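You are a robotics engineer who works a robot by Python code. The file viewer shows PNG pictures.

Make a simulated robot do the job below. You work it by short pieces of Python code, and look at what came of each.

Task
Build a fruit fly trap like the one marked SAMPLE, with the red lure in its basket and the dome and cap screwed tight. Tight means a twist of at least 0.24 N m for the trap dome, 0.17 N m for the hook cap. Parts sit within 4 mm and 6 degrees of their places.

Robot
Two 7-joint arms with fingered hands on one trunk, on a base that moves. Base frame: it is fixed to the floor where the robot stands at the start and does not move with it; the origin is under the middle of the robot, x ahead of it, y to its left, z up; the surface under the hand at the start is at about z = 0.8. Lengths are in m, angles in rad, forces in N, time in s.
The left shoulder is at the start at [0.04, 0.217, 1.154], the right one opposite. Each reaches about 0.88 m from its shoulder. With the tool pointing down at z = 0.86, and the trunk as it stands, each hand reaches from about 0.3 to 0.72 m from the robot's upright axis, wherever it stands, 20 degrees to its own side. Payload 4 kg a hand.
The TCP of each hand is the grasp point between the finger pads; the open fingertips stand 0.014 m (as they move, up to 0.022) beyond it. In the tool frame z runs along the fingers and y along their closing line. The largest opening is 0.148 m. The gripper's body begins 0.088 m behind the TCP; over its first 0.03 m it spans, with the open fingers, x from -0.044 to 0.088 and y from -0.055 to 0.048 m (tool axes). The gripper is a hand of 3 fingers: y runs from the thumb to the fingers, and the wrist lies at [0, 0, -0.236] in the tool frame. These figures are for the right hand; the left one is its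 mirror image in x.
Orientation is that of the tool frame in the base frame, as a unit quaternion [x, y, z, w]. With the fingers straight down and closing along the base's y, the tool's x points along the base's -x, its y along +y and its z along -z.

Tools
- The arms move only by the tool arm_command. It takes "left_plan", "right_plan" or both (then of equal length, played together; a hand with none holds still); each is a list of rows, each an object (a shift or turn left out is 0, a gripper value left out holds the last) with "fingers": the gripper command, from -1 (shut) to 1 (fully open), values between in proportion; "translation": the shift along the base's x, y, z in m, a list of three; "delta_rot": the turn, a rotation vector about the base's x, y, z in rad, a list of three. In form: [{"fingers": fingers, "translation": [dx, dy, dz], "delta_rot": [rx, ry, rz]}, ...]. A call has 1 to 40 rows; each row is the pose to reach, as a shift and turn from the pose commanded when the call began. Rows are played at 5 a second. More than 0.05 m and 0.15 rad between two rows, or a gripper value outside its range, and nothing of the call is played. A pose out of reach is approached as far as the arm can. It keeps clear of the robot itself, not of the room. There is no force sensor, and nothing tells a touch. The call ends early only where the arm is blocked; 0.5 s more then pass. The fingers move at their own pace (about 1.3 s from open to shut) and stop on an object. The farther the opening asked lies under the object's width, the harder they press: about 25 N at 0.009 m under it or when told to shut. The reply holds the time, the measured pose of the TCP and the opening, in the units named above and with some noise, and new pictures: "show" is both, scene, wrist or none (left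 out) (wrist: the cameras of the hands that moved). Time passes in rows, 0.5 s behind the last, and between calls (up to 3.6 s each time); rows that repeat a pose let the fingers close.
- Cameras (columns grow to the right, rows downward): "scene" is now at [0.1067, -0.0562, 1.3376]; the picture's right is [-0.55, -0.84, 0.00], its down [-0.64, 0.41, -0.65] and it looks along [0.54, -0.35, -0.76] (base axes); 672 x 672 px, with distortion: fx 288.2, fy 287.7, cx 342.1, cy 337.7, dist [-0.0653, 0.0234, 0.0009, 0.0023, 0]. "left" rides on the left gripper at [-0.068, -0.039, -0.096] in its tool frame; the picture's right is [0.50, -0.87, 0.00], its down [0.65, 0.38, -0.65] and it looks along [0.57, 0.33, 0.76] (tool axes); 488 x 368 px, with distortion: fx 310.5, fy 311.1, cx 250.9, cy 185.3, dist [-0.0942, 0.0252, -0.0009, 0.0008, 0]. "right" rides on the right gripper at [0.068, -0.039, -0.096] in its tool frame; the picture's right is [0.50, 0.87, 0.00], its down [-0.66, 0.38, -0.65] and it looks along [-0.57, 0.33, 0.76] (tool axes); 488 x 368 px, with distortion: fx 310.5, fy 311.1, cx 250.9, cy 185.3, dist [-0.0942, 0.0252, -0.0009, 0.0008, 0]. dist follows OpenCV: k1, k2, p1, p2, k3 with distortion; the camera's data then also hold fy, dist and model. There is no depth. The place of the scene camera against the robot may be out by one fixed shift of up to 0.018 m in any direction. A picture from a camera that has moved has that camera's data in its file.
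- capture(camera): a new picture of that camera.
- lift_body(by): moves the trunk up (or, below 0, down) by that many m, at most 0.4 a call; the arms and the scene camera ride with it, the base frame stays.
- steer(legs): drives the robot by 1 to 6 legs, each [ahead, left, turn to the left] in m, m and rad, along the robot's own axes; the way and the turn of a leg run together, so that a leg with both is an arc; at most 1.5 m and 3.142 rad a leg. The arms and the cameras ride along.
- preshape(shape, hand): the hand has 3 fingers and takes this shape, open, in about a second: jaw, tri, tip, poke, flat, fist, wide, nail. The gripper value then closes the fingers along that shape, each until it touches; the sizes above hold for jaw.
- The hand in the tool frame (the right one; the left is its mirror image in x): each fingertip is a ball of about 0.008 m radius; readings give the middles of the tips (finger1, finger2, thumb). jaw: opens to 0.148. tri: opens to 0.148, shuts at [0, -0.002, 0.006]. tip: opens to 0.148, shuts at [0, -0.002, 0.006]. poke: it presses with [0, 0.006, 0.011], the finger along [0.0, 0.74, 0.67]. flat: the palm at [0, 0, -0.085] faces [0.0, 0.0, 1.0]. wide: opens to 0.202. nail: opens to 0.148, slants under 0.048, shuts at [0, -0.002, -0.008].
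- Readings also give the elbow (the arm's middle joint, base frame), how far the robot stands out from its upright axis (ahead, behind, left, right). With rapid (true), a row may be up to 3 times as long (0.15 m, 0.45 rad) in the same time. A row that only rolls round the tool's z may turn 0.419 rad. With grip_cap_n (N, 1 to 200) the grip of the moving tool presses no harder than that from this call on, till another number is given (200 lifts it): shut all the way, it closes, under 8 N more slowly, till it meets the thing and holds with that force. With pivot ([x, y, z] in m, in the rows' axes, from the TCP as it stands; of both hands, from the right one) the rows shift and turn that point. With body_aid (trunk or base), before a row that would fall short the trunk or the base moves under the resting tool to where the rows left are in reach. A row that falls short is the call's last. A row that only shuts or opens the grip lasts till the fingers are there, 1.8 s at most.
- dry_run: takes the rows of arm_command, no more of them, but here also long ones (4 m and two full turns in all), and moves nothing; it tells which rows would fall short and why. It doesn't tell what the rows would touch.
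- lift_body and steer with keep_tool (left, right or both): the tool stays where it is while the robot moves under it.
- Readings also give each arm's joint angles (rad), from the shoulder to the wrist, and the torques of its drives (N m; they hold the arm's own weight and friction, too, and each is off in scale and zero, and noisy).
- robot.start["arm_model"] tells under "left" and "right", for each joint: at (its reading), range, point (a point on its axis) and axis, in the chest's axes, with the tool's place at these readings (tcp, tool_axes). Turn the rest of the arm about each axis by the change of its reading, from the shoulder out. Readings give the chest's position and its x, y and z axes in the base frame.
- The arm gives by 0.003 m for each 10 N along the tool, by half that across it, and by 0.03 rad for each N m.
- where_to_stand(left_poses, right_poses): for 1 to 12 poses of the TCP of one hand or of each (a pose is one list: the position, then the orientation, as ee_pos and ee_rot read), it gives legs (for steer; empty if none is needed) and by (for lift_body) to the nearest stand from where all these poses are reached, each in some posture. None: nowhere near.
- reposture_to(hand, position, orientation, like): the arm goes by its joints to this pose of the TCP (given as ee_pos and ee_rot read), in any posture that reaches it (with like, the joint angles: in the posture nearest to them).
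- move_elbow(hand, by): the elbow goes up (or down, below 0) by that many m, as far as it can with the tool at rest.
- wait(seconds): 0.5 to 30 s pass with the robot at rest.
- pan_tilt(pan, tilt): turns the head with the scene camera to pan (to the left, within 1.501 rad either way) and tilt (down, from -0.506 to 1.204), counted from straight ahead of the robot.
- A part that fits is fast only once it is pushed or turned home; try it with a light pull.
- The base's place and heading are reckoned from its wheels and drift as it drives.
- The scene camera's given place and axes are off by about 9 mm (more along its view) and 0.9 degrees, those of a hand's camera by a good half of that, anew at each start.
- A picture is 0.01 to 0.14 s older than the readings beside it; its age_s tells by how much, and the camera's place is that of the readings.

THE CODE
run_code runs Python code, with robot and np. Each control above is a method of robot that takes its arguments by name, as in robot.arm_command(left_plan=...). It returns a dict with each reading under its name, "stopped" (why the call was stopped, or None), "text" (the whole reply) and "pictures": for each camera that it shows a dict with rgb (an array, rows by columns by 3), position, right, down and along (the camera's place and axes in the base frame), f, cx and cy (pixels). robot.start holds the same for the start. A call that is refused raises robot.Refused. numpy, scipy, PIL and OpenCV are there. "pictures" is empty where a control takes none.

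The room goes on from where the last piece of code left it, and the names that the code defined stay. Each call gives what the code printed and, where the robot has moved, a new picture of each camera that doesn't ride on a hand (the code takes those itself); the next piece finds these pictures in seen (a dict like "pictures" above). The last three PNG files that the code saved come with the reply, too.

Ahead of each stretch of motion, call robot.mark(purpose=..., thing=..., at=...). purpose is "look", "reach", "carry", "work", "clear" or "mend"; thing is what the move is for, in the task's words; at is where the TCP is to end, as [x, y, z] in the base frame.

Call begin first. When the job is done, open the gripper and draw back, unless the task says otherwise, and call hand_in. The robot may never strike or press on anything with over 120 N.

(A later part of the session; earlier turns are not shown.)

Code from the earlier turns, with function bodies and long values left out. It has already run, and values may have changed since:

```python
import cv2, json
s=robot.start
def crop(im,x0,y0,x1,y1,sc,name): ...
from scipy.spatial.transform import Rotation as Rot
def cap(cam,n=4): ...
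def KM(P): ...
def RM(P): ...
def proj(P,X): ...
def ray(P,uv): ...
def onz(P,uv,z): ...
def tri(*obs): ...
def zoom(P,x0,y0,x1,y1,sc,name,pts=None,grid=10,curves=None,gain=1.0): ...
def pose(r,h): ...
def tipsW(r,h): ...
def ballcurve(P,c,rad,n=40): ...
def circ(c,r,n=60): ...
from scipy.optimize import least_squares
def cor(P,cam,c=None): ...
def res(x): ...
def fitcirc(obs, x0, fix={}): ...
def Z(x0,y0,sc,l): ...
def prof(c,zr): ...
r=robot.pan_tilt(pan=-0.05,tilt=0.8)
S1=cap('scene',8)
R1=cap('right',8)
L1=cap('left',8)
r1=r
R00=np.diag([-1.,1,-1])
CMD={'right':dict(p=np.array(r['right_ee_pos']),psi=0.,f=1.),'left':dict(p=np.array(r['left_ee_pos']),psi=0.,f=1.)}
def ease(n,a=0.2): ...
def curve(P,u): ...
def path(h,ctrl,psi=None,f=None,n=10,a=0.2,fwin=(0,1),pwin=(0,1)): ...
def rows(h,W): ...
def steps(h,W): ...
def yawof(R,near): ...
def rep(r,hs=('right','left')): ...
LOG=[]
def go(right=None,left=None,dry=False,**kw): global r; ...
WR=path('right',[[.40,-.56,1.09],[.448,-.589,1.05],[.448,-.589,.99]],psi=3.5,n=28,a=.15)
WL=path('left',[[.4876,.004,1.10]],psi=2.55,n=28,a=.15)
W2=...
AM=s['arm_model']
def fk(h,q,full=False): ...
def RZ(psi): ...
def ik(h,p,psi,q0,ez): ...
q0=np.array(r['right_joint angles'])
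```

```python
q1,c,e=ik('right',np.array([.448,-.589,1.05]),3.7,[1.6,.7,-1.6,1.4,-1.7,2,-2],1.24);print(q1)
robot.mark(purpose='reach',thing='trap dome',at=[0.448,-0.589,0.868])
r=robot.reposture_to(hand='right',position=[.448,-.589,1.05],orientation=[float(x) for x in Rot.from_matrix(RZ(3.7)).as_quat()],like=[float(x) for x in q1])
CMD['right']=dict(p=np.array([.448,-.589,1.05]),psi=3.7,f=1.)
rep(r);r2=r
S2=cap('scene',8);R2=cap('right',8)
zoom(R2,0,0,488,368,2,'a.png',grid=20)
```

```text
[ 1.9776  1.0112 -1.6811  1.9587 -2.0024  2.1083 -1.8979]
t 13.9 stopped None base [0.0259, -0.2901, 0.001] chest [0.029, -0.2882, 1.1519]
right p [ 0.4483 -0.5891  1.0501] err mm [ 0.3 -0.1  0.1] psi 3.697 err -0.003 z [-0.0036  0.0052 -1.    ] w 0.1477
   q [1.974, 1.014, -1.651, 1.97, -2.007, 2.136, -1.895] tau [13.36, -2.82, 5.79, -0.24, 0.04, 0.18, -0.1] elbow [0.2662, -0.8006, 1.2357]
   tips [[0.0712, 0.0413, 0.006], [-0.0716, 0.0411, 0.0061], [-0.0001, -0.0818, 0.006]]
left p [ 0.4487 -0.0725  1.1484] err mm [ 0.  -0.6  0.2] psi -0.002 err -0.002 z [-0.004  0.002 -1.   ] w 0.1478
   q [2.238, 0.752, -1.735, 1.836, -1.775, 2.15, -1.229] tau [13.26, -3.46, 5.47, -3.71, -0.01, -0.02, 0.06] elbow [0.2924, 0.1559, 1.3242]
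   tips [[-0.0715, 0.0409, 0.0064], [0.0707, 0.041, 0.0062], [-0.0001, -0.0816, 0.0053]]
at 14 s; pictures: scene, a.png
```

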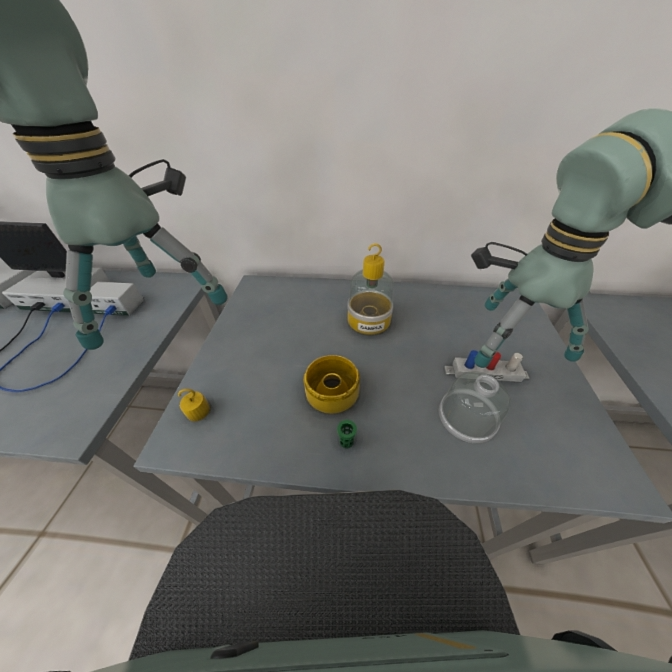

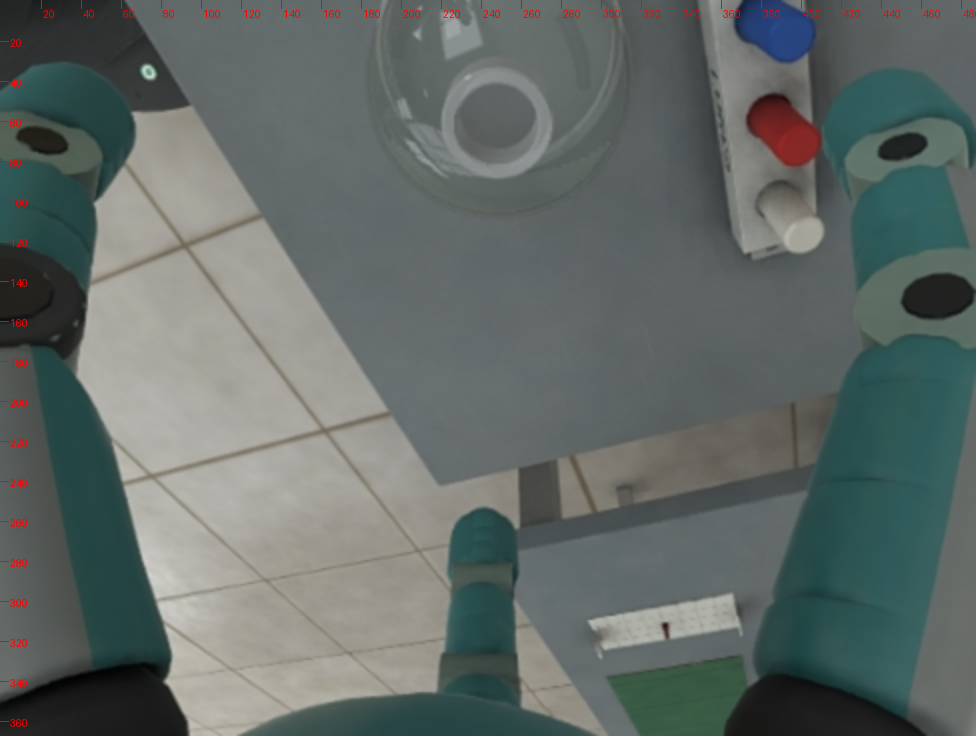

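```python
from scipy.ndimage import map_coordinates, gaussian_filter
def edges(P,c,rad,arc=(0,360),w=2.5,pol=0,chan=None,n=72,minG=1.0,pts3=None):
    # arc in degrees, 0 = side facing the camera; pol +1: brighter outward, -1: darker outward
    im=P['rgb'].astype(float); g=im.mean(2) if chan is None else im@np.array(chan,float)
    g=gaussian_filter(g,.6)
    a0=np.arctan2(*(P['position'][:2]-np.array(c[:2]))[::-1])
    t=a0+np.radians(np.arange(arc[0],arc[1],360/n))
    def C(t,rad): return np.c_[c[0]+rad*np.cos(t),c[1]+rad*np.sin(t),np.full(len(t),c[2])]
    u=proj(P,C(t,rad));tg=proj(P,C(t+.01,rad))-u;ou=proj(P,C(t,rad*1.02))-u
    nn=np.c_[tg[:,1],-tg[:,0]];nn/=np.linalg.norm(nn,axis=1)[:,None];nn*=np.sign((nn*ou).sum(1))[:,None]
    ss=np.arange(-w,w+.01,.1);out=[]
    for p,m in zip(u,nn):
        q=p+np.outer(ss,m)
        if q.min()<2 or q[:,0].max()>g.shape[1]-3 or q[:,1].max()>g.shape[0]-3: continue
        d=map_coordinates(g,(q+.5*m).T[::-1],order=3,prefilter=False)-map_coordinates(g,(q-.5*m).T[::-1],order=3,prefilter=False)
        d=np.abs(d) if pol==0 else d*pol;i=np.argmax(d)
        if 0<i<len(ss)-1 and d[i]>minG: out.append(q[i])
    return np.array(out).reshape(-1,2)
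def und(P,uv): 
    n=cv2.undistortPointsIter(np.array(uv,float).reshape(-1,1,2),KM(P),np.array(P['dist'],float),None,None,(3,50,1e-9)).reshape(-1,2);return np.c_[n,np.ones(len(n))]
def cres(P,N,c,rad):
    M=RM(P)
    def rr(N):
        d=N@M;X=P['position']+d*((c[2]-P['position'][2])/d[:,2])[:,None];return np.linalg.norm(X[:,:2]-c[:2],axis=1)
    e=.2/P['f'];r0=rr(N);g=np.hypot(rr(N+[e,0,0])-r0,rr(N+[0,e,0])-r0)/.2
    return (r0-rad)/g
def cfit(obs,x0,fix={}):
    idx=[i for i in range(4) if i not in fix];O=[(P,und(P,uv)) for P,uv in obs]
    def full(q):
        x=np.array(x0,float);x[idx]=q
        for k,v in fix.items():x[k]=v
        return x
    o=least_squares(lambda q:np.concatenate([cres(P,N,full(q)[:3],full(q)[3]) for P,N in O]),np.array(x0,float)[idx],loss='soft_l1',f_scale=.3,x_scale=1e-3)
    return full(o.x),round(float(np.median(np.abs(o.fun))),2),len(o.fun)
def autofit(P,x0,fix={},ws=(4,2,1.5),**kw):
    x=np.array(x0,float)
    for w in ws:
        E=edges(P,x[:3],x[3],w=w,**kw);x,m,n=cfit([(P,E)],x,fix)
    return x,E,m
R1c=cor(R1,'right');R2c=cor(R2,'right');S2c=cor(S2,'scene');S1c=cor(S1,'scene')
print(onz(R1c,(93,80.5),.92),onz(R2c,(248,61.5),.92),onz(S2c,(487.5,382),.92))
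print(tri((R1c,(59,130)),(R2c,(396,17))))
zoom(R2c,175,0,420,140,5,'a.png',curves=[proj(R2c,circ([.4478,-.5895,.92],rr_)) for rr_ in(.0152,.0205)])
zoom(S2c,430,340,540,450,10,'b.png')
zoom(S2c,295,235,405,455,5,'c.png')
```

```text
[ 0.4472 -0.5904  0.92  ] [ 0.448  -0.5918  0.92  ] [ 0.4496 -0.5873  0.92  ]
(array([ 0.5665, -0.6299,  0.8675]), [array([-0.5, -0.1]), array([-0.3, -0.6])])
at 14 s; pictures: a.png, b.png, c.png
```

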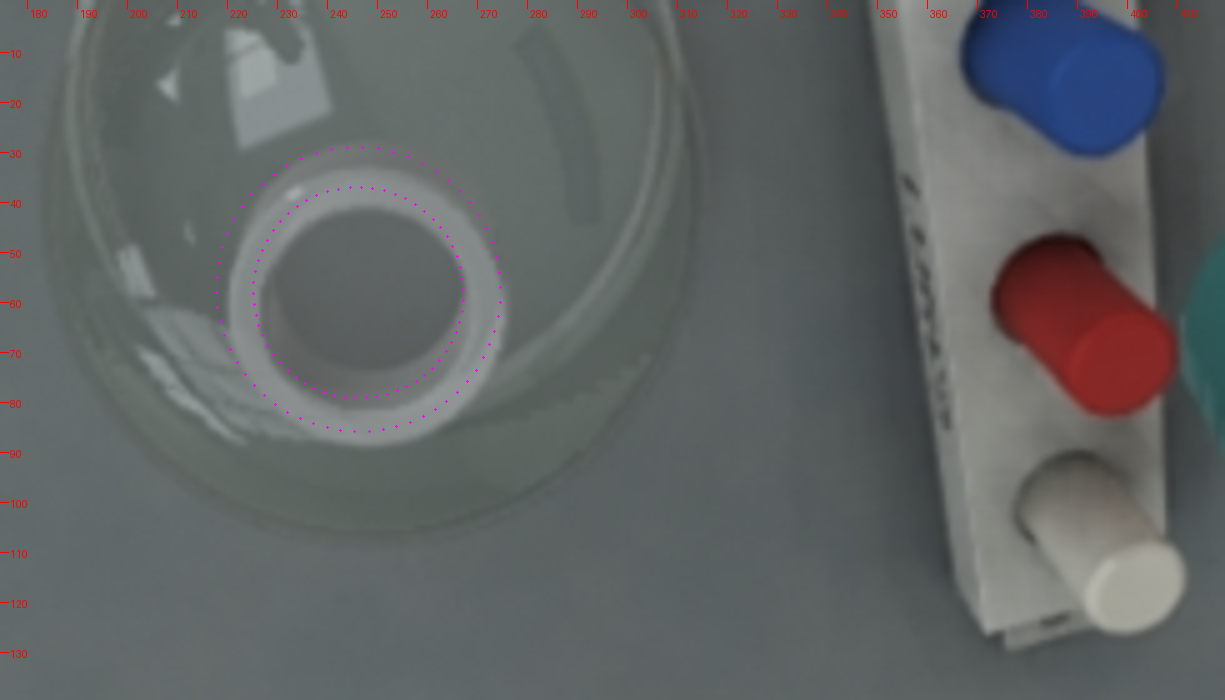

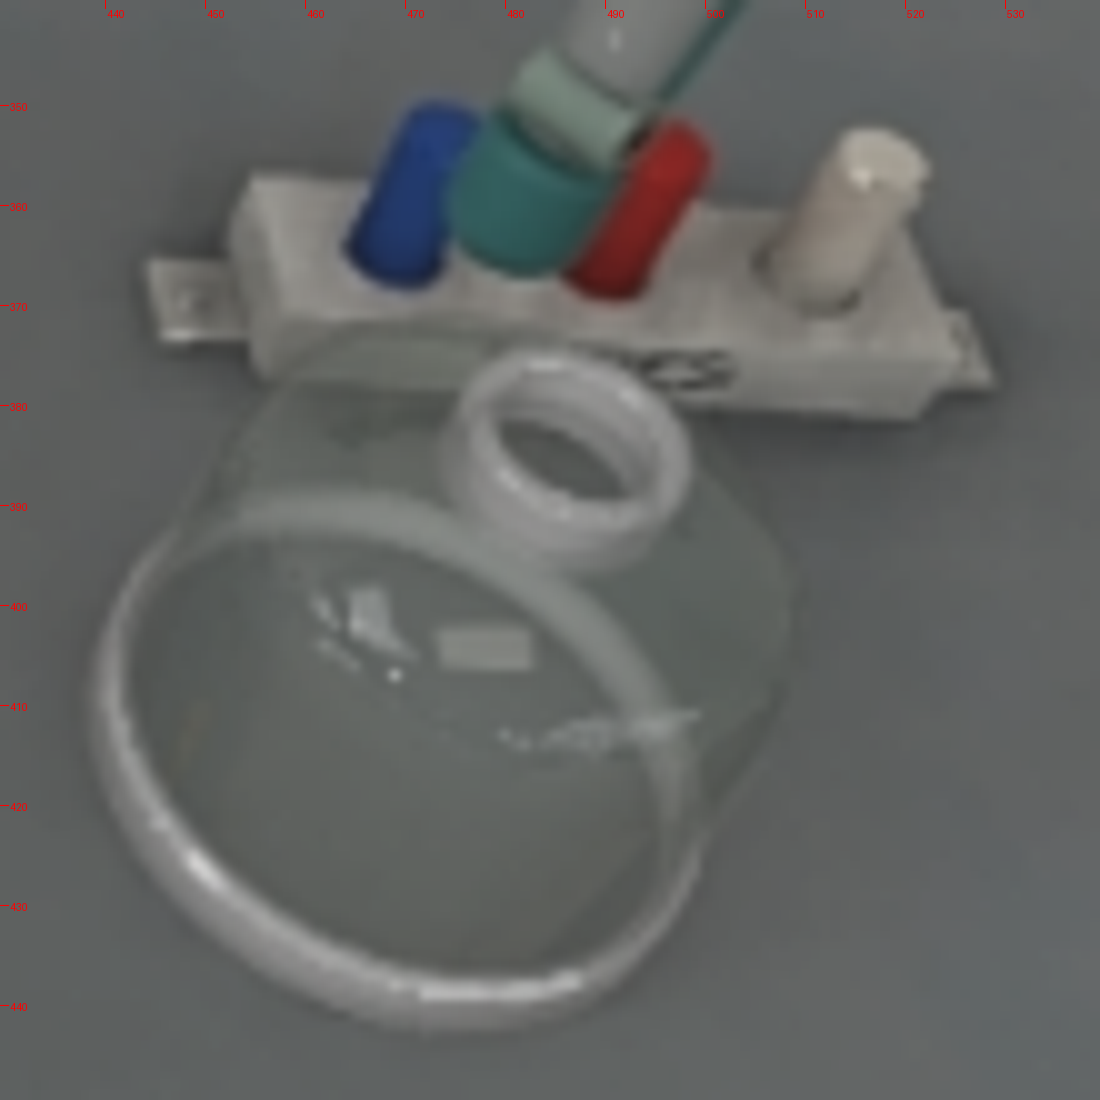

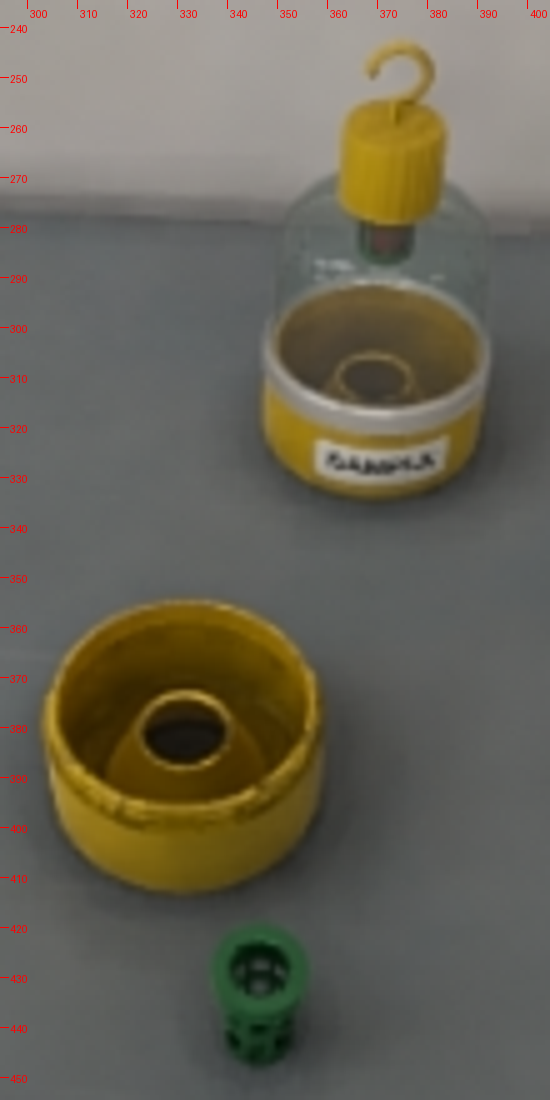

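```python
robot.mark(purpose='reach',thing='trap dome',at=[0.4476,-0.591,0.868])
WR=path('right',[[.4476,-.591,1.0],[.4476,-.591,.93],[.4476,-.591,.868]],psi=4.5,f=.85,n=21,a=.15,pwin=(0,.7),fwin=(0,.5))
WL=path('left',[[.4876,.003,1.10]],psi=2.55,n=21,a=.15)
print(steps('right',WR),steps('left',WL))
go(WR,WL);r3=r
S3=cap('scene',8);R3=cap('right',8);L3=cap('left',8)
zoom(R3,0,0,488,368,2,'a.png',grid=20);zoom(L3,0,0,488,368,2,'b.png',grid=20)
```

```text
(np.float64(0.010798358548048403), np.float64(0.06400000000000006)) (np.float64(0.005442802454618467), np.float64(0.14280000000000026))
t 19.1 stopped None base [0.0259, -0.2901, 0.001] chest [0.029, -0.2881, 1.153]
right p [ 0.447  -0.5908  0.868 ] err mm [-0.6  0.2  0. ] psi 4.494 err -0.006 z [-0.0031 -0.0025 -1.    ] w 0.1375
   q [1.641, 1.04, -1.826, 2.049, -2.129, 1.656, -2.416] tau [12.71, -0.29, 5.7, 1.05, 0.03, 0.12, -0.15] elbow [0.2736, -0.8056, 1.1632]
   tips [[0.0677, 0.0378, 0.0059], [-0.0666, 0.038, 0.0054], [-0.0005, -0.0774, 0.006]]
left p [0.4857 0.0021 1.1012] err mm [-1.9 -0.9  1.2] psi 2.545 err -0.005 z [-0.005  -0.0026 -1.    ] w 0.1478
   q [2.016, 0.897, -1.611, 1.761, -2.063, 2.285, 1.049] tau [14.49, -4.01, 6.18, -1.98, 0.09, 0.16, 0.0] elbow [0.2954, 0.1933, 1.2587]
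   tips [[-0.0715, 0.0409, 0.0064], [0.0707, 0.041, 0.0062], [-0.0001, -0.0816, 0.0053]]
at 19 s; pictures: scene, a.png, b.png
```

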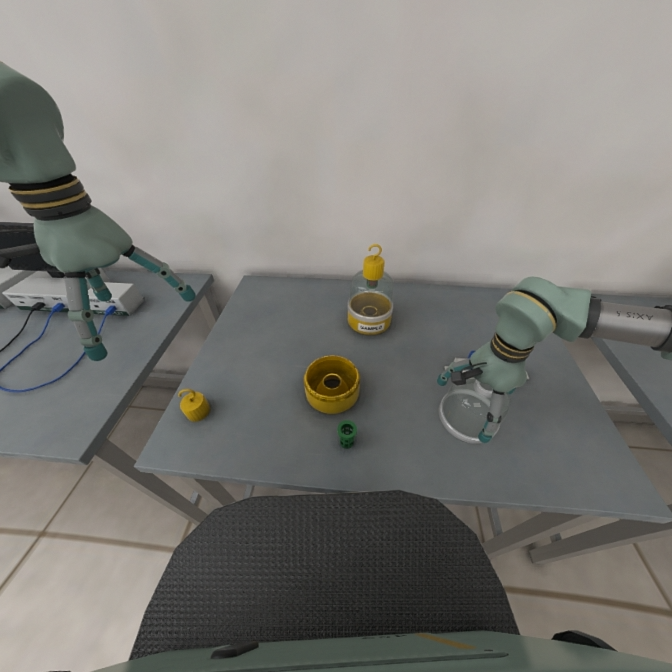

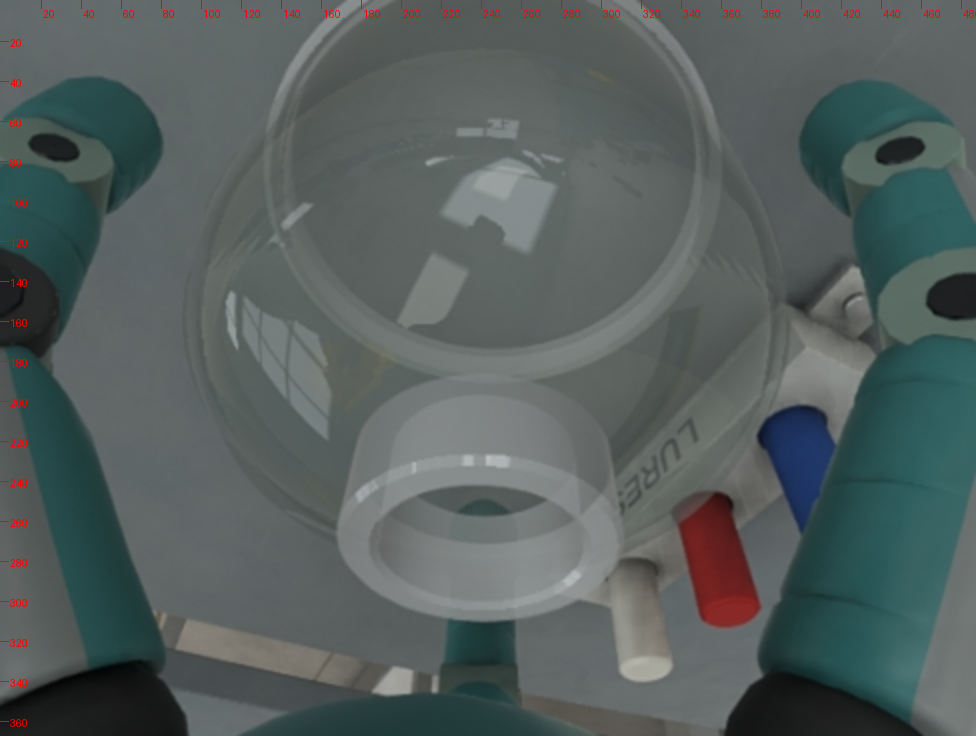

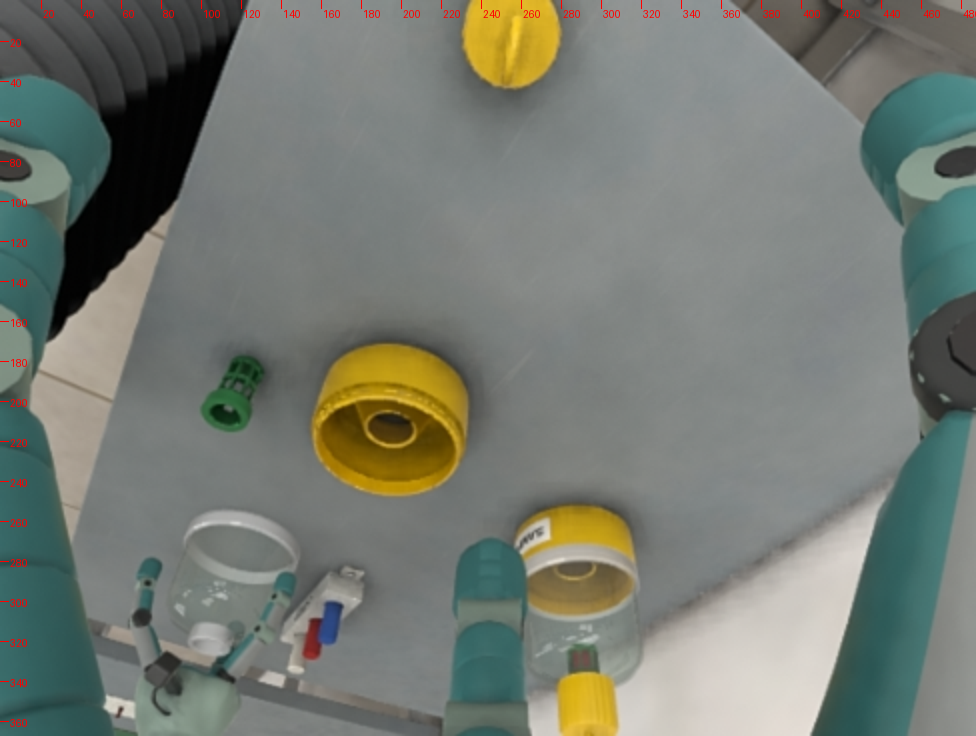

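```python
R3c=cor(R3,'right');L3c=cor(L3,'left');L1c=cor(L1,'left');S3c=cor(S3,'scene')
zoom(R3c,160,150,440,345,5,'a.png',curves=[proj(R3c,circ([.4476,-.591,z],rr_)) for z,rr_ in((.92,.0152),(.92,.0202),(.8,.0575))])
zoom(L3c,85,160,245,345,6,'b.png',curves=[proj(L3c,circ([.5315,-.299,z],rr_)) for z,rr_ in((.8586,.0575),(.8,.06))])
zoom(R1c,240,95,350,235,8,'c.png',curves=[proj(R1c,circ([.5315,-.299,z],rr_)) for z,rr_ in((.8586,.0575),(.8,.06))])
```

```text
at 19 s; pictures: a.png, b.png, c.png
```

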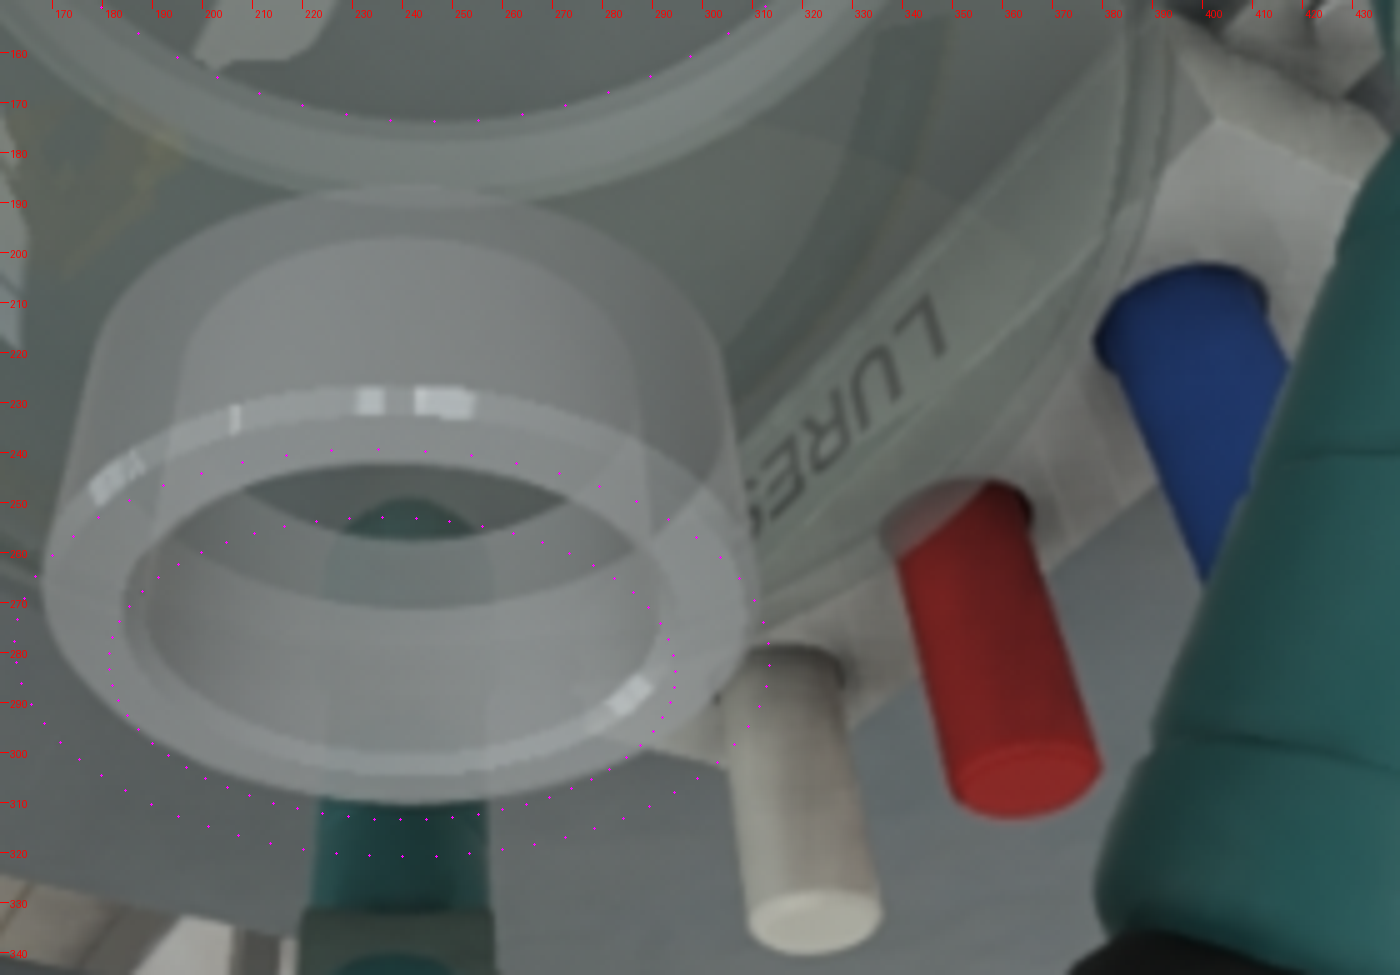

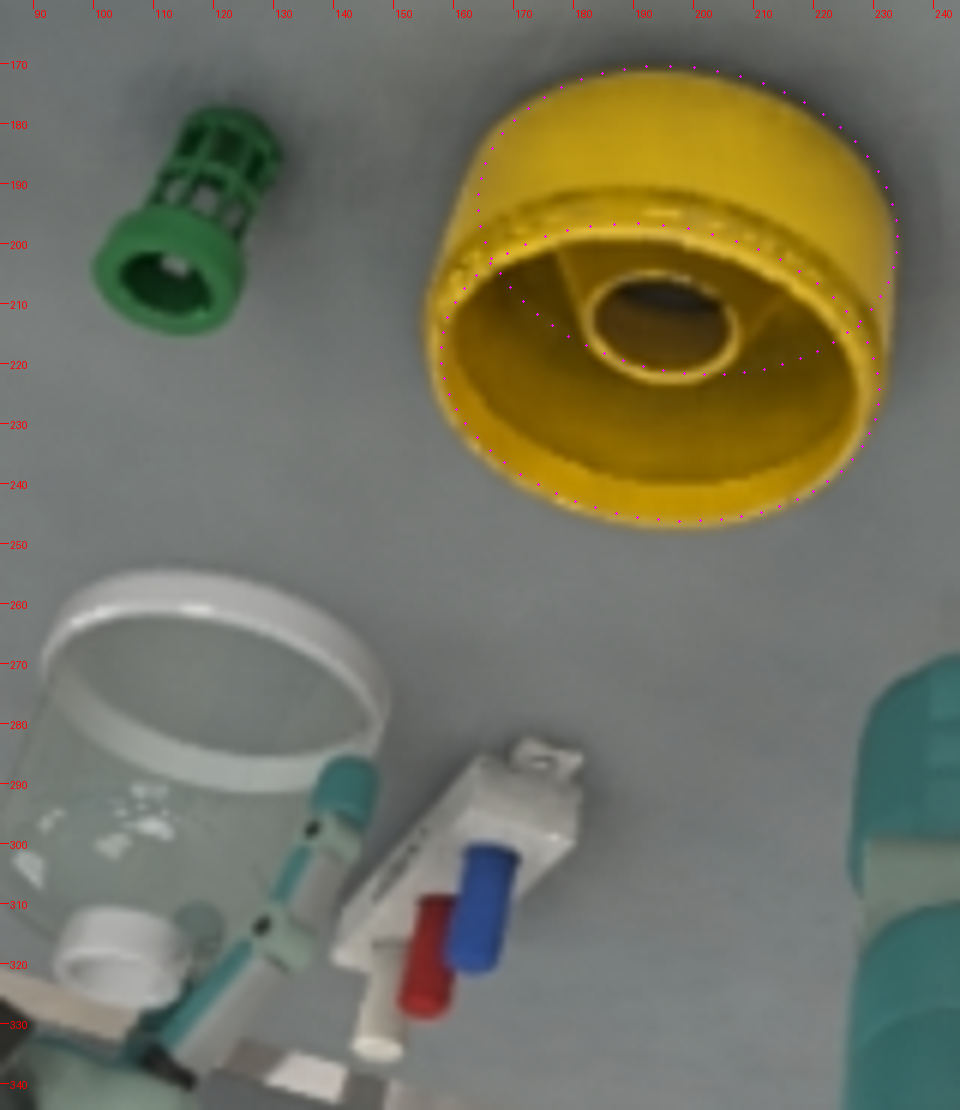

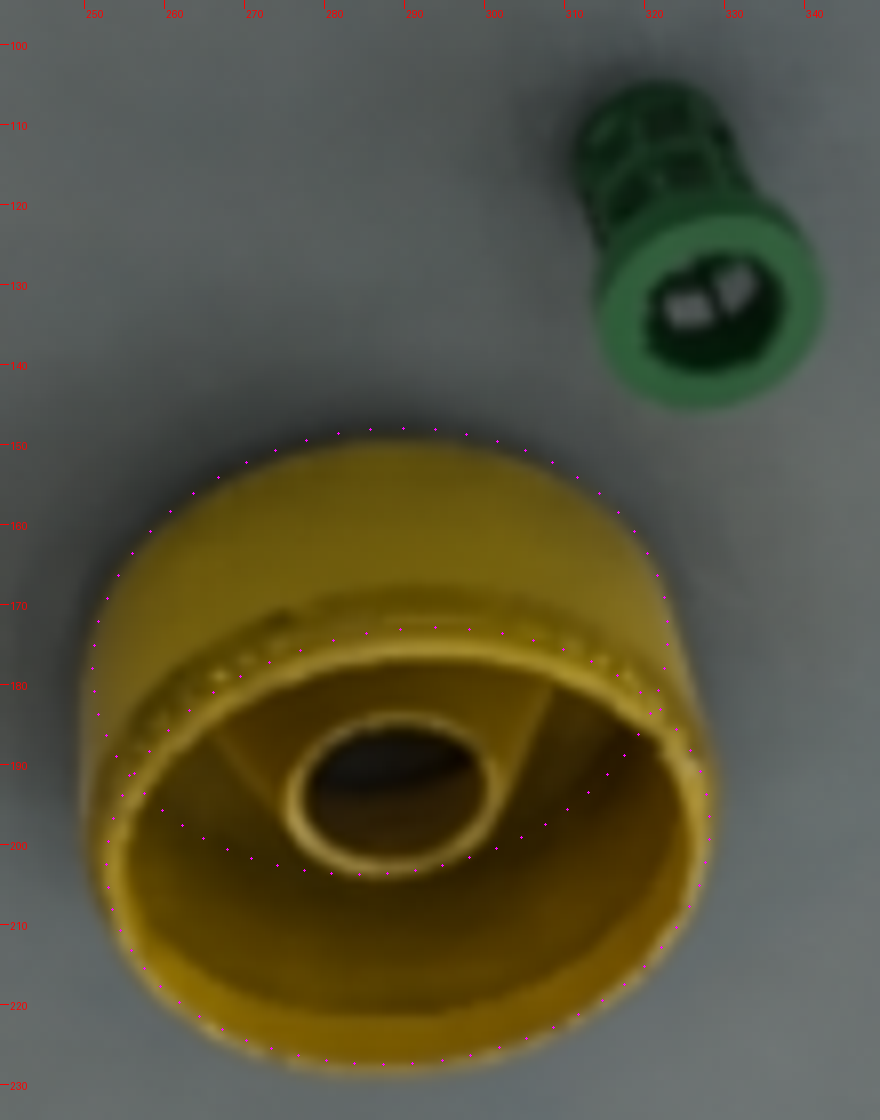

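```python
def ridge(P,c,rad,arc=(0,360),w=2.,n=60,chan=(.5,.5,0)):
    g=gaussian_filter(P['rgb'].astype(float)@np.array(chan,float),.5)
    a0=np.arctan2(*(P['position'][:2]-np.array(c[:2]))[::-1]);t=a0+np.radians(np.arange(arc[0],arc[1],360/n))
    C=lambda t,rad:np.c_[c[0]+rad*np.cos(t),c[1]+rad*np.sin(t),np.full(len(t),c[2])]
    u=proj(P,C(t,rad));tg=proj(P,C(t+.01,rad))-u;nn=np.c_[tg[:,1],-tg[:,0]];nn/=np.linalg.norm(nn,axis=1)[:,None]
    ss=np.arange(-w,w+.01,.1);out=[];G=lambda q:map_coordinates(g,q.T[::-1],order=3,prefilter=False)
    for p,m in zip(u,nn):
        q=p+np.outer(ss,m);d=2*G(q)-G(q+1.2*m)-G(q-1.2*m);i=np.argmax(d)
        if 0<i<len(ss)-1 and d[i]>2: out.append(q[i])
    return np.array(out).reshape(-1,2)
def autoridge(P,x0,fix={},ws=(3,2,1.5),**kw):
    x=np.array(x0,float)
    for w in ws:
        E=ridge(P,x[:3],x[3],w=w,**kw);x,m,n=cfit([(P,E)],x,fix)
    return x,E,m
V={'R1':(R1,'right'),'R2':(R2,'right'),'R3':(R3,'right'),'L1':(L1,'left'),'L3':(L3,'left'),'S1':(S1,'scene'),'S2':(S2,'scene'),'S3':(S3,'scene')}
Vc={k:cor(P,c) for k,(P,c) in V.items()}
CO=[]  # (view,circle,edgepoints)
def addc(v,name,uv0,z,rad,kind='e',**kw):
    P=Vc[v];c=onz(P,uv0,z);fn=autofit if kind=='e' else autoridge
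    x,E,m=fn(P,[c[0],c[1],z,rad],{2:z},**kw);CO.append((v,name,E));print(v,name,x,m,len(E));return x
for v,uv in (('R1',(288.3,193.7)),('L3',(195,213.7)),('S2',(331.5,380))): addc(v,'cone',uv,.837,.019,'r',ws=(2,1.5))
for v,uv in (('R1',(289.5,203)),('L3',(193.5,224)),('S2',(331.3,374.7))): addc(v,'rim',uv,.8586,.056,'r',ws=(2.5,1.5,1.2))
G=(-1,1,0)
for v,uv in (('R1',(328.6,133.5)),('L3',(112.3,207)),('S2',(346.7,428.3))):
    addc(v,'bin',uv,.8537,.0115,pol=1,chan=(0,1,0),ws=(2,1.5))
addc('R2','neckI',(248,61.5),.9175,.0147,pol=1,ws=(2.5,1.5))
addc('R1','neckI',(93,80.5),.9175,.0147,pol=1,ws=(2.,1.5))
addc('R2','neckO',(248,61.5),.9165,.020,pol=-1,arc=(60,300),ws=(2.5,1.5))
addc('R3','neckO',(239,271),.9165,.020,pol=-1,arc=(100,260),ws=(5,2.5,1.5))
for v,uv,nm in (('R2',(399,72.5),'red'),('R3',(364.5,305.5),'red'),('R2',(401.3,116.8),'white'),('R3',(322.6,333.8),'white'),('R2',(395.7,19),'blue'),('R1',(59.3,130.5),'blue')):
    P=Vc[v];print(v,nm,onz(P,uv,.867))
def show(v,x0,y0,x1,y1,sc,name): zoom(Vc[v],x0,y0,x1,y1,sc,name,curves=[E for w,n,E in CO if w==v])
show('R1',40,50,350,235,4,'a.png');show('L3',85,160,245,260,7,'b.png');zoom(Vc['R1'],35,95,130,145,12,'c.png',grid=5)
```

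```text
R1 cone [ 0.5335 -0.2983  0.837   0.0201] 0.01 60
L3 cone [ 0.5294 -0.3009  0.837   0.0202] 0.01 60
S2 cone [ 0.5311 -0.2924  0.837   0.0203] 0.02 60
R1 rim [ 0.5343 -0.2973  0.8586  0.0562] 0.1 60
L3 rim [ 0.5296 -0.3019  0.8586  0.0564] 0.1 60
S2 rim [ 0.532  -0.2921  0.8586  0.0566] 0.1 60
R1 bin [ 0.4085 -0.3232  0.8537  0.0114] 0.11 72
L3 bin [ 0.4042 -0.3253  0.8537  0.0112] 0.1 64
S2 bin [ 0.4057 -0.3175  0.8537  0.0114] 0.12 72
R2 neckI [ 0.447  -0.5929  0.9175  0.0152] 0.19 69
R1 neckI [ 0.4502 -0.5906  0.9175  0.015 ] 0.12 72
R2 neckO [ 0.447  -0.5934  0.9165  0.0205] 0.14 48
R3 neckO [ 0.4481 -0.5916  0.9165  0.0192] 0.1 31
R2 red [ 0.5588 -0.68    0.867 ]
R3 red [ 0.5557 -0.6748  0.867 ]
R2 white [ 0.5515 -0.7279  0.867 ]
R3 white [ 0.549  -0.7215  0.867 ]
R2 blue [ 0.5661 -0.6321  0.867 ]
R1 blue [ 0.5673 -0.629   0.867 ]
at 19 s; pictures: a.png, b.png, c.png
```

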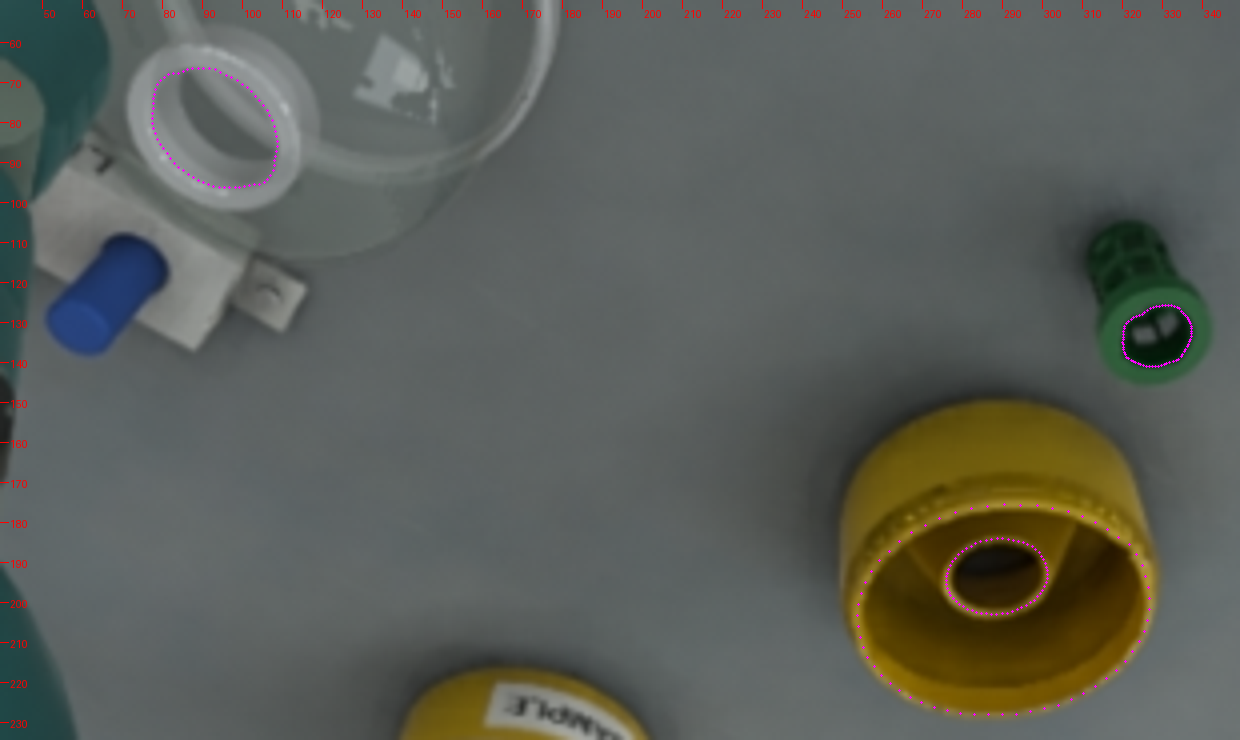

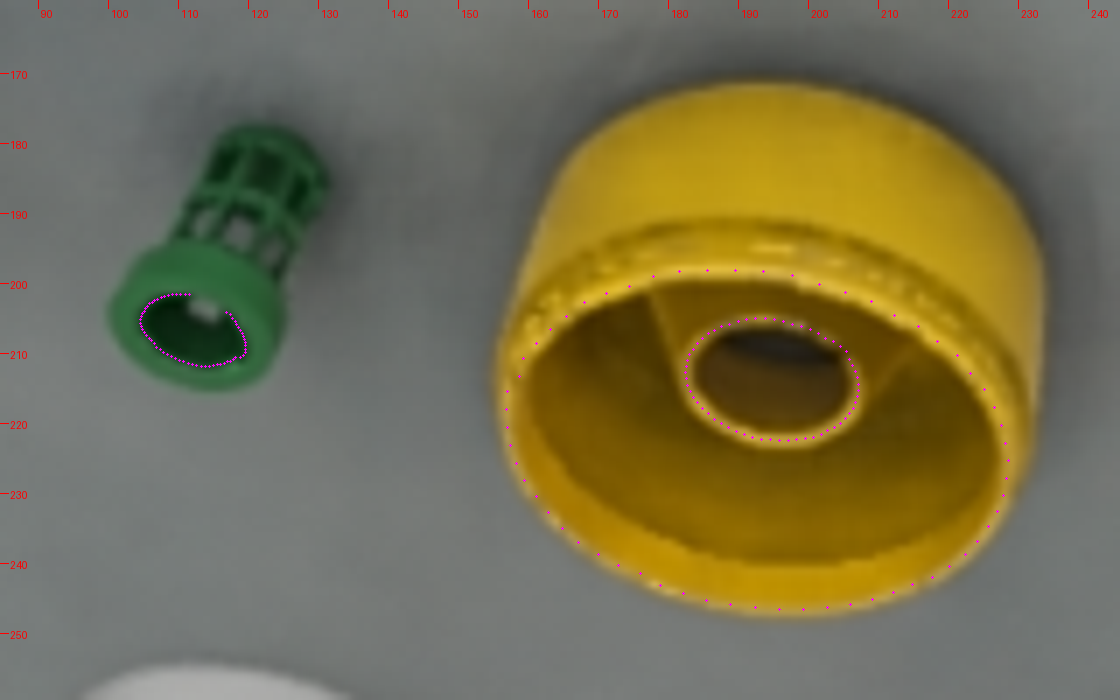

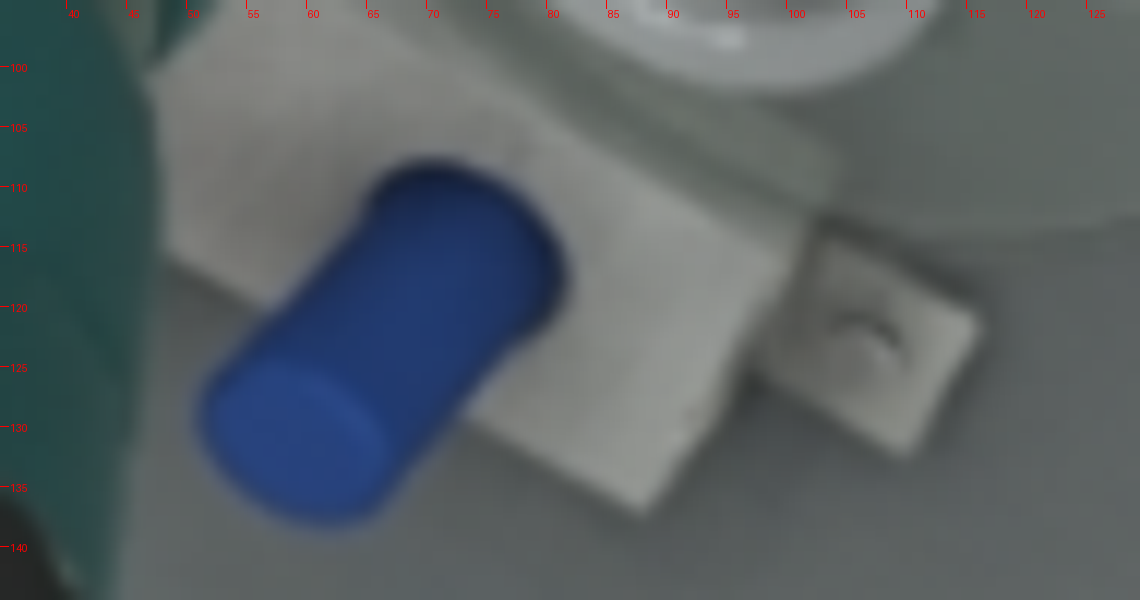

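```python
addc('R2','red',(399,72.5),.865,.0095,pol=-1,chan=(1,-.5,-.5),arc=(95,265),ws=(2,1.5),fix={}) if 0 else None
def addl(v,name,uv0,z,rad,**kw):
    P=Vc[v];c=onz(P,uv0,z);x,E,m=autofit(P,[c[0],c[1],z,rad],{2:z,3:rad},**kw);CO.append((v,name,E));print(v,name,x,m,len(E))
addl('R2','red',(399,72.5),.865,.0095,pol=-1,chan=(1,-.5,-.5),arc=(95,265),ws=(2,1.5))
addl('R3','red',(364.5,305.5),.865,.0095,pol=-1,chan=(1,-.5,-.5),arc=(100,260),ws=(3,1.5))
addl('R2','white',(401.3,116.8),.865,.0095,pol=-1,arc=(95,265),ws=(2,1.5))
addl('R3','white',(322.6,333.8),.865,.0095,pol=-1,arc=(100,260),ws=(3,1.5))
addl('R2','blue',(395.7,19),.865,.0095,pol=-1,chan=(-.5,-.5,1),arc=(95,265),ws=(2,1.5))
addl('R1','blue',(59.3,130.5),.865,.0095,pol=-1,chan=(-.5,-.5,1),arc=(95,265),ws=(2,1.5))
addl('S2','white',(517,355.5),.865,.0095,pol=-1,arc=(95,265),ws=(2,1.5))
addl('S1','blue',(473.3,352.5),.865,.0095,pol=-1,chan=(-.5,-.5,1),arc=(95,265),ws=(2,1.5))
addc('S2','neckO',(487,383),.9165,.020,pol=-1,arc=(90,270),ws=(2,1.5))
Y=(.5,.5,-1)
addl('L3','cap',(255,19),.846,.0245,pol=-1,chan=Y,arc=(80,280),ws=(4,2,1.5))
addl('L1','cap',(172,14),.846,.0245,pol=-1,chan=Y,arc=(100,270),ws=(4,2,1.5))
addc('R1','scone',(168.5,250),.837,.020,'r',arc=(80,280),ws=(2,1.5))
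addc('S2','scone',(369,309.5),.837,.020,'r',arc=(80,280),ws=(2,1.5))
addc('L3','scone',(288,284),.837,.020,'r',arc=(100,260),ws=(2,1.5))
addl('R3','ringI',(246,78),.80,.0575,pol=1,arc=(120,240),ws=(4,2,1.5))
addl('R1','ringB',(131,44),.80,.06,pol=-1,arc=(0,60),ws=(2,1.5)) if 0 else None
CIR={'cone':('base',.837,.020),'rim':('base',.8586,.0563),'bin':('basket',.8537,.0114),'neckI':('dome',.9175,.015),'neckO':('dome',.9165,.02),'red':('red',.865,.0095),'white':('white',.865,.0095),'blue':('blue',.865,.0095),'cap':('cap',.846,.0245),'scone':('sample',.837,.02),'ringI':('dome',.8,.0575)}
OBJ={'base':(.5315,-.299),'basket':(.406,-.324),'dome':(.448,-.591),'red':(.558,-.678),'white':(.551,-.726),'blue':(.567,-.63),'cap':(.4876,.003),'sample':(.77,-.414)}
TIP=[]
for v,rr_,h,l in (('R1',r1,'right',[(447,62),(241.3,270),(33,61)]),('L1',r1,'left',[(20,68),(245.5,284),(464,66)])):
    for p,uv in zip(tipsW(rr_,h),l): TIP.append((v,p,uv,3.))
print(proj(Vc['S1'],tipsW(r1,'left')),proj(Vc['S1'],tipsW(r1,'right')),proj(Vc['S3'],tipsW(r3,'left')),proj(Vc['S2'],tipsW(r2,'right')))
zoom(Vc['S1'],70,250,240,360,7,'a.png',curves=[ballcurve(Vc['S1'],c,.009,24) for c in tipsW(r1,'left')])
zoom(Vc['S1'],420,310,590,450,7,'b.png',curves=[ballcurve(Vc['S1'],c,.009,24) for c in tipsW(r1,'right')])
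show('L3',220,0,330,300,3,'c.png')
```

```text
R2 red [ 0.5599 -0.6817  0.865   0.0095] 0.11 34
R3 red [ 0.5592 -0.6788  0.865   0.0095] 0.24 32
R2 white [ 0.5522 -0.731   0.865   0.0095] 0.1 34
R3 white [ 0.5527 -0.7277  0.865   0.0095] 0.24 32
R2 blue [ 0.5668 -0.6327  0.865   0.0095] 0.13 34
R1 blue [ 0.5714 -0.6299  0.865   0.0095] 0.07 34
S2 white [ 0.5563 -0.7262  0.865   0.0095] 0.09 34
S1 blue [ 0.5698 -0.6264  0.865   0.0095] 0.04 34
S2 neckO [ 0.4493 -0.5881  0.9165  0.0206] 0.11 36
L3 cap [0.4895 0.0042 0.846  0.0245] 0.11 40
L1 cap [0.4866 0.007  0.846  0.0245] 0.13 31
R1 scone [ 0.7717 -0.412   0.837   0.0201] 0.02 34
S2 scone [ 0.7697 -0.4066  0.837   0.0204] 0.09 34
L3 scone [ 0.7702 -0.4171  0.837   0.0202] 0.01 27
Traceback (most recent call last):
  File "code17", line 4, in addl
    P=Vc[v];c=onz(P,uv0,z);x,E,m=autofit(P,[c[0],c[1],z,rad],{2:z,3:rad},**kw);CO.append((v,name,E));print(v,name,x,m,len(E))
                                 ~~~~~~~^^^^^^^^^^^^^^^^^^^^^^^^^^^^^^^^^^^^^^
  File "code13", line 39, in autofit
    E=edges(P,x[:3],x[3],w=w,**kw);x,m,n=cfit([(P,E)],x,fix)
                                         ~~~~^^^^^^^^^^^^^^^
  File "code13", line 29, in cfit
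    idx=[i for i in range(4) if i not in fix];O=[(P,und(P,uv)) for P,uv in obs]
                                                    ~~~^^^^^^
  File "code13", line 21, in und
    n=cv2.undistortPointsIter(np.array(uv,float).reshape(-1,1,2),KM(P),np.array(P['dist'],float),None,None,(3,50,1e-9)).reshape(-1,2);return np.c_[n,np.ones(len(n))]
      ~~~~~~~~~~~~~~~~~~~~~~~^^^^^^^^^^^^^^^^^^^^^^^^^^^^^^^^^^^^^^^^^^^^^^^^^^^^^^^^^^^^^^^^^^^^^^^^^^^^^^^^^^^^^^^^^^
cv2.error: OpenCV(4.12.0) /io/opencv/modules/calib3d/src/undistort.dispatch.cpp:347: error: (-215:Assertion failed) CV_IS_MAT(_src) && CV_IS_MAT(_dst) && (_src->rows == 1 || _src->cols == 1) && (_dst->rows == 1 || _dst->cols == 1) && _src->cols + _src->rows - 1 == _dst->rows + _dst->cols - 1 && (CV_MAT_TYPE(_src->type) == CV_32FC2 || CV_MAT_TYPE(_src->type) == CV_64FC2) && (CV_MAT_TYPE(_dst->type) == CV_32FC2 || CV_MAT_TYPE(_dst->type) == CV_64FC2) in function 'cvUndistortPointsInternal'
at 19 s; pictures: none, as the robot has not moved
```

```python
x,E,m=autofit(Vc['R3'],[.4476,-.591,.8,.0575],{2:.8},pol=1,arc=(90,270),ws=(2.5,1.5),minG=.5);print(x,m,len(E));CO.append(('R3','ringI',E))
CIR={'cone':('base',.837,.020),'rim':('base',.8586,.0563),'bin':('basket',.8537,.0114),'neckI':('dome',.9175,.015),'neckO':('dome',.9165,.02),'red':('red',.865,.0095),'white':('white',.865,.0095),'blue':('blue',.865,.0095),'cap':('cap',.846,.0245),'scone':('sample',.837,.02),'ringI':('dome',.8,.0575)}
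OBJ={'base':(.5315,-.299),'basket':(.406,-.324),'dome':(.448,-.591),'red':(.558,-.678),'white':(.551,-.726),'blue':(.567,-.63),'cap':(.4876,.003),'sample':(.77,-.414)}
TIP=[]
for v,rr_,h,l in (('R1',r1,'right',[(447,62),(241.3,270),(33,61)]),('L1',r1,'left',[(20,68),(245.5,284),(464,66)])):
    for p,uv in zip(tipsW(rr_,h),l): TIP.append((v,p,uv,3.))
print(proj(Vc['S1'],tipsW(r1,'left')),proj(Vc['S1'],tipsW(r1,'right')),proj(Vc['S3'],tipsW(r3,'left')),proj(Vc['S2'],tipsW(r2,'right')))
zoom(Vc['S1'],70,250,240,360,7,'a.png',curves=[ballcurve(Vc['S1'],c,.009,24) for c in tipsW(r1,'left')])
zoom(Vc['S1'],420,310,590,450,7,'b.png',curves=[ballcurve(Vc['S1'],c,.009,24) for c in tipsW(r1,'right')])
show('R3',120,0,400,345,3,'c.png')
```

```text
[ 0.4483 -0.5917  0.8     0.0565] 0.08 34
[[149.4597 271.0464]
 [ 96.3566 339.6492]
 [219.1187 296.2765]] [[481.306  429.2342]
 [440.735  330.9288]
 [556.4974 368.4398]] [[ 98.4115 351.9697]
 [187.655  294.5648]
 [103.8599 294.4307]] [[493.3567 303.8921]
 [574.0204 352.8471]
 [485.7529 358.7535]]
at 19 s; pictures: a.png, b.png, c.png
```

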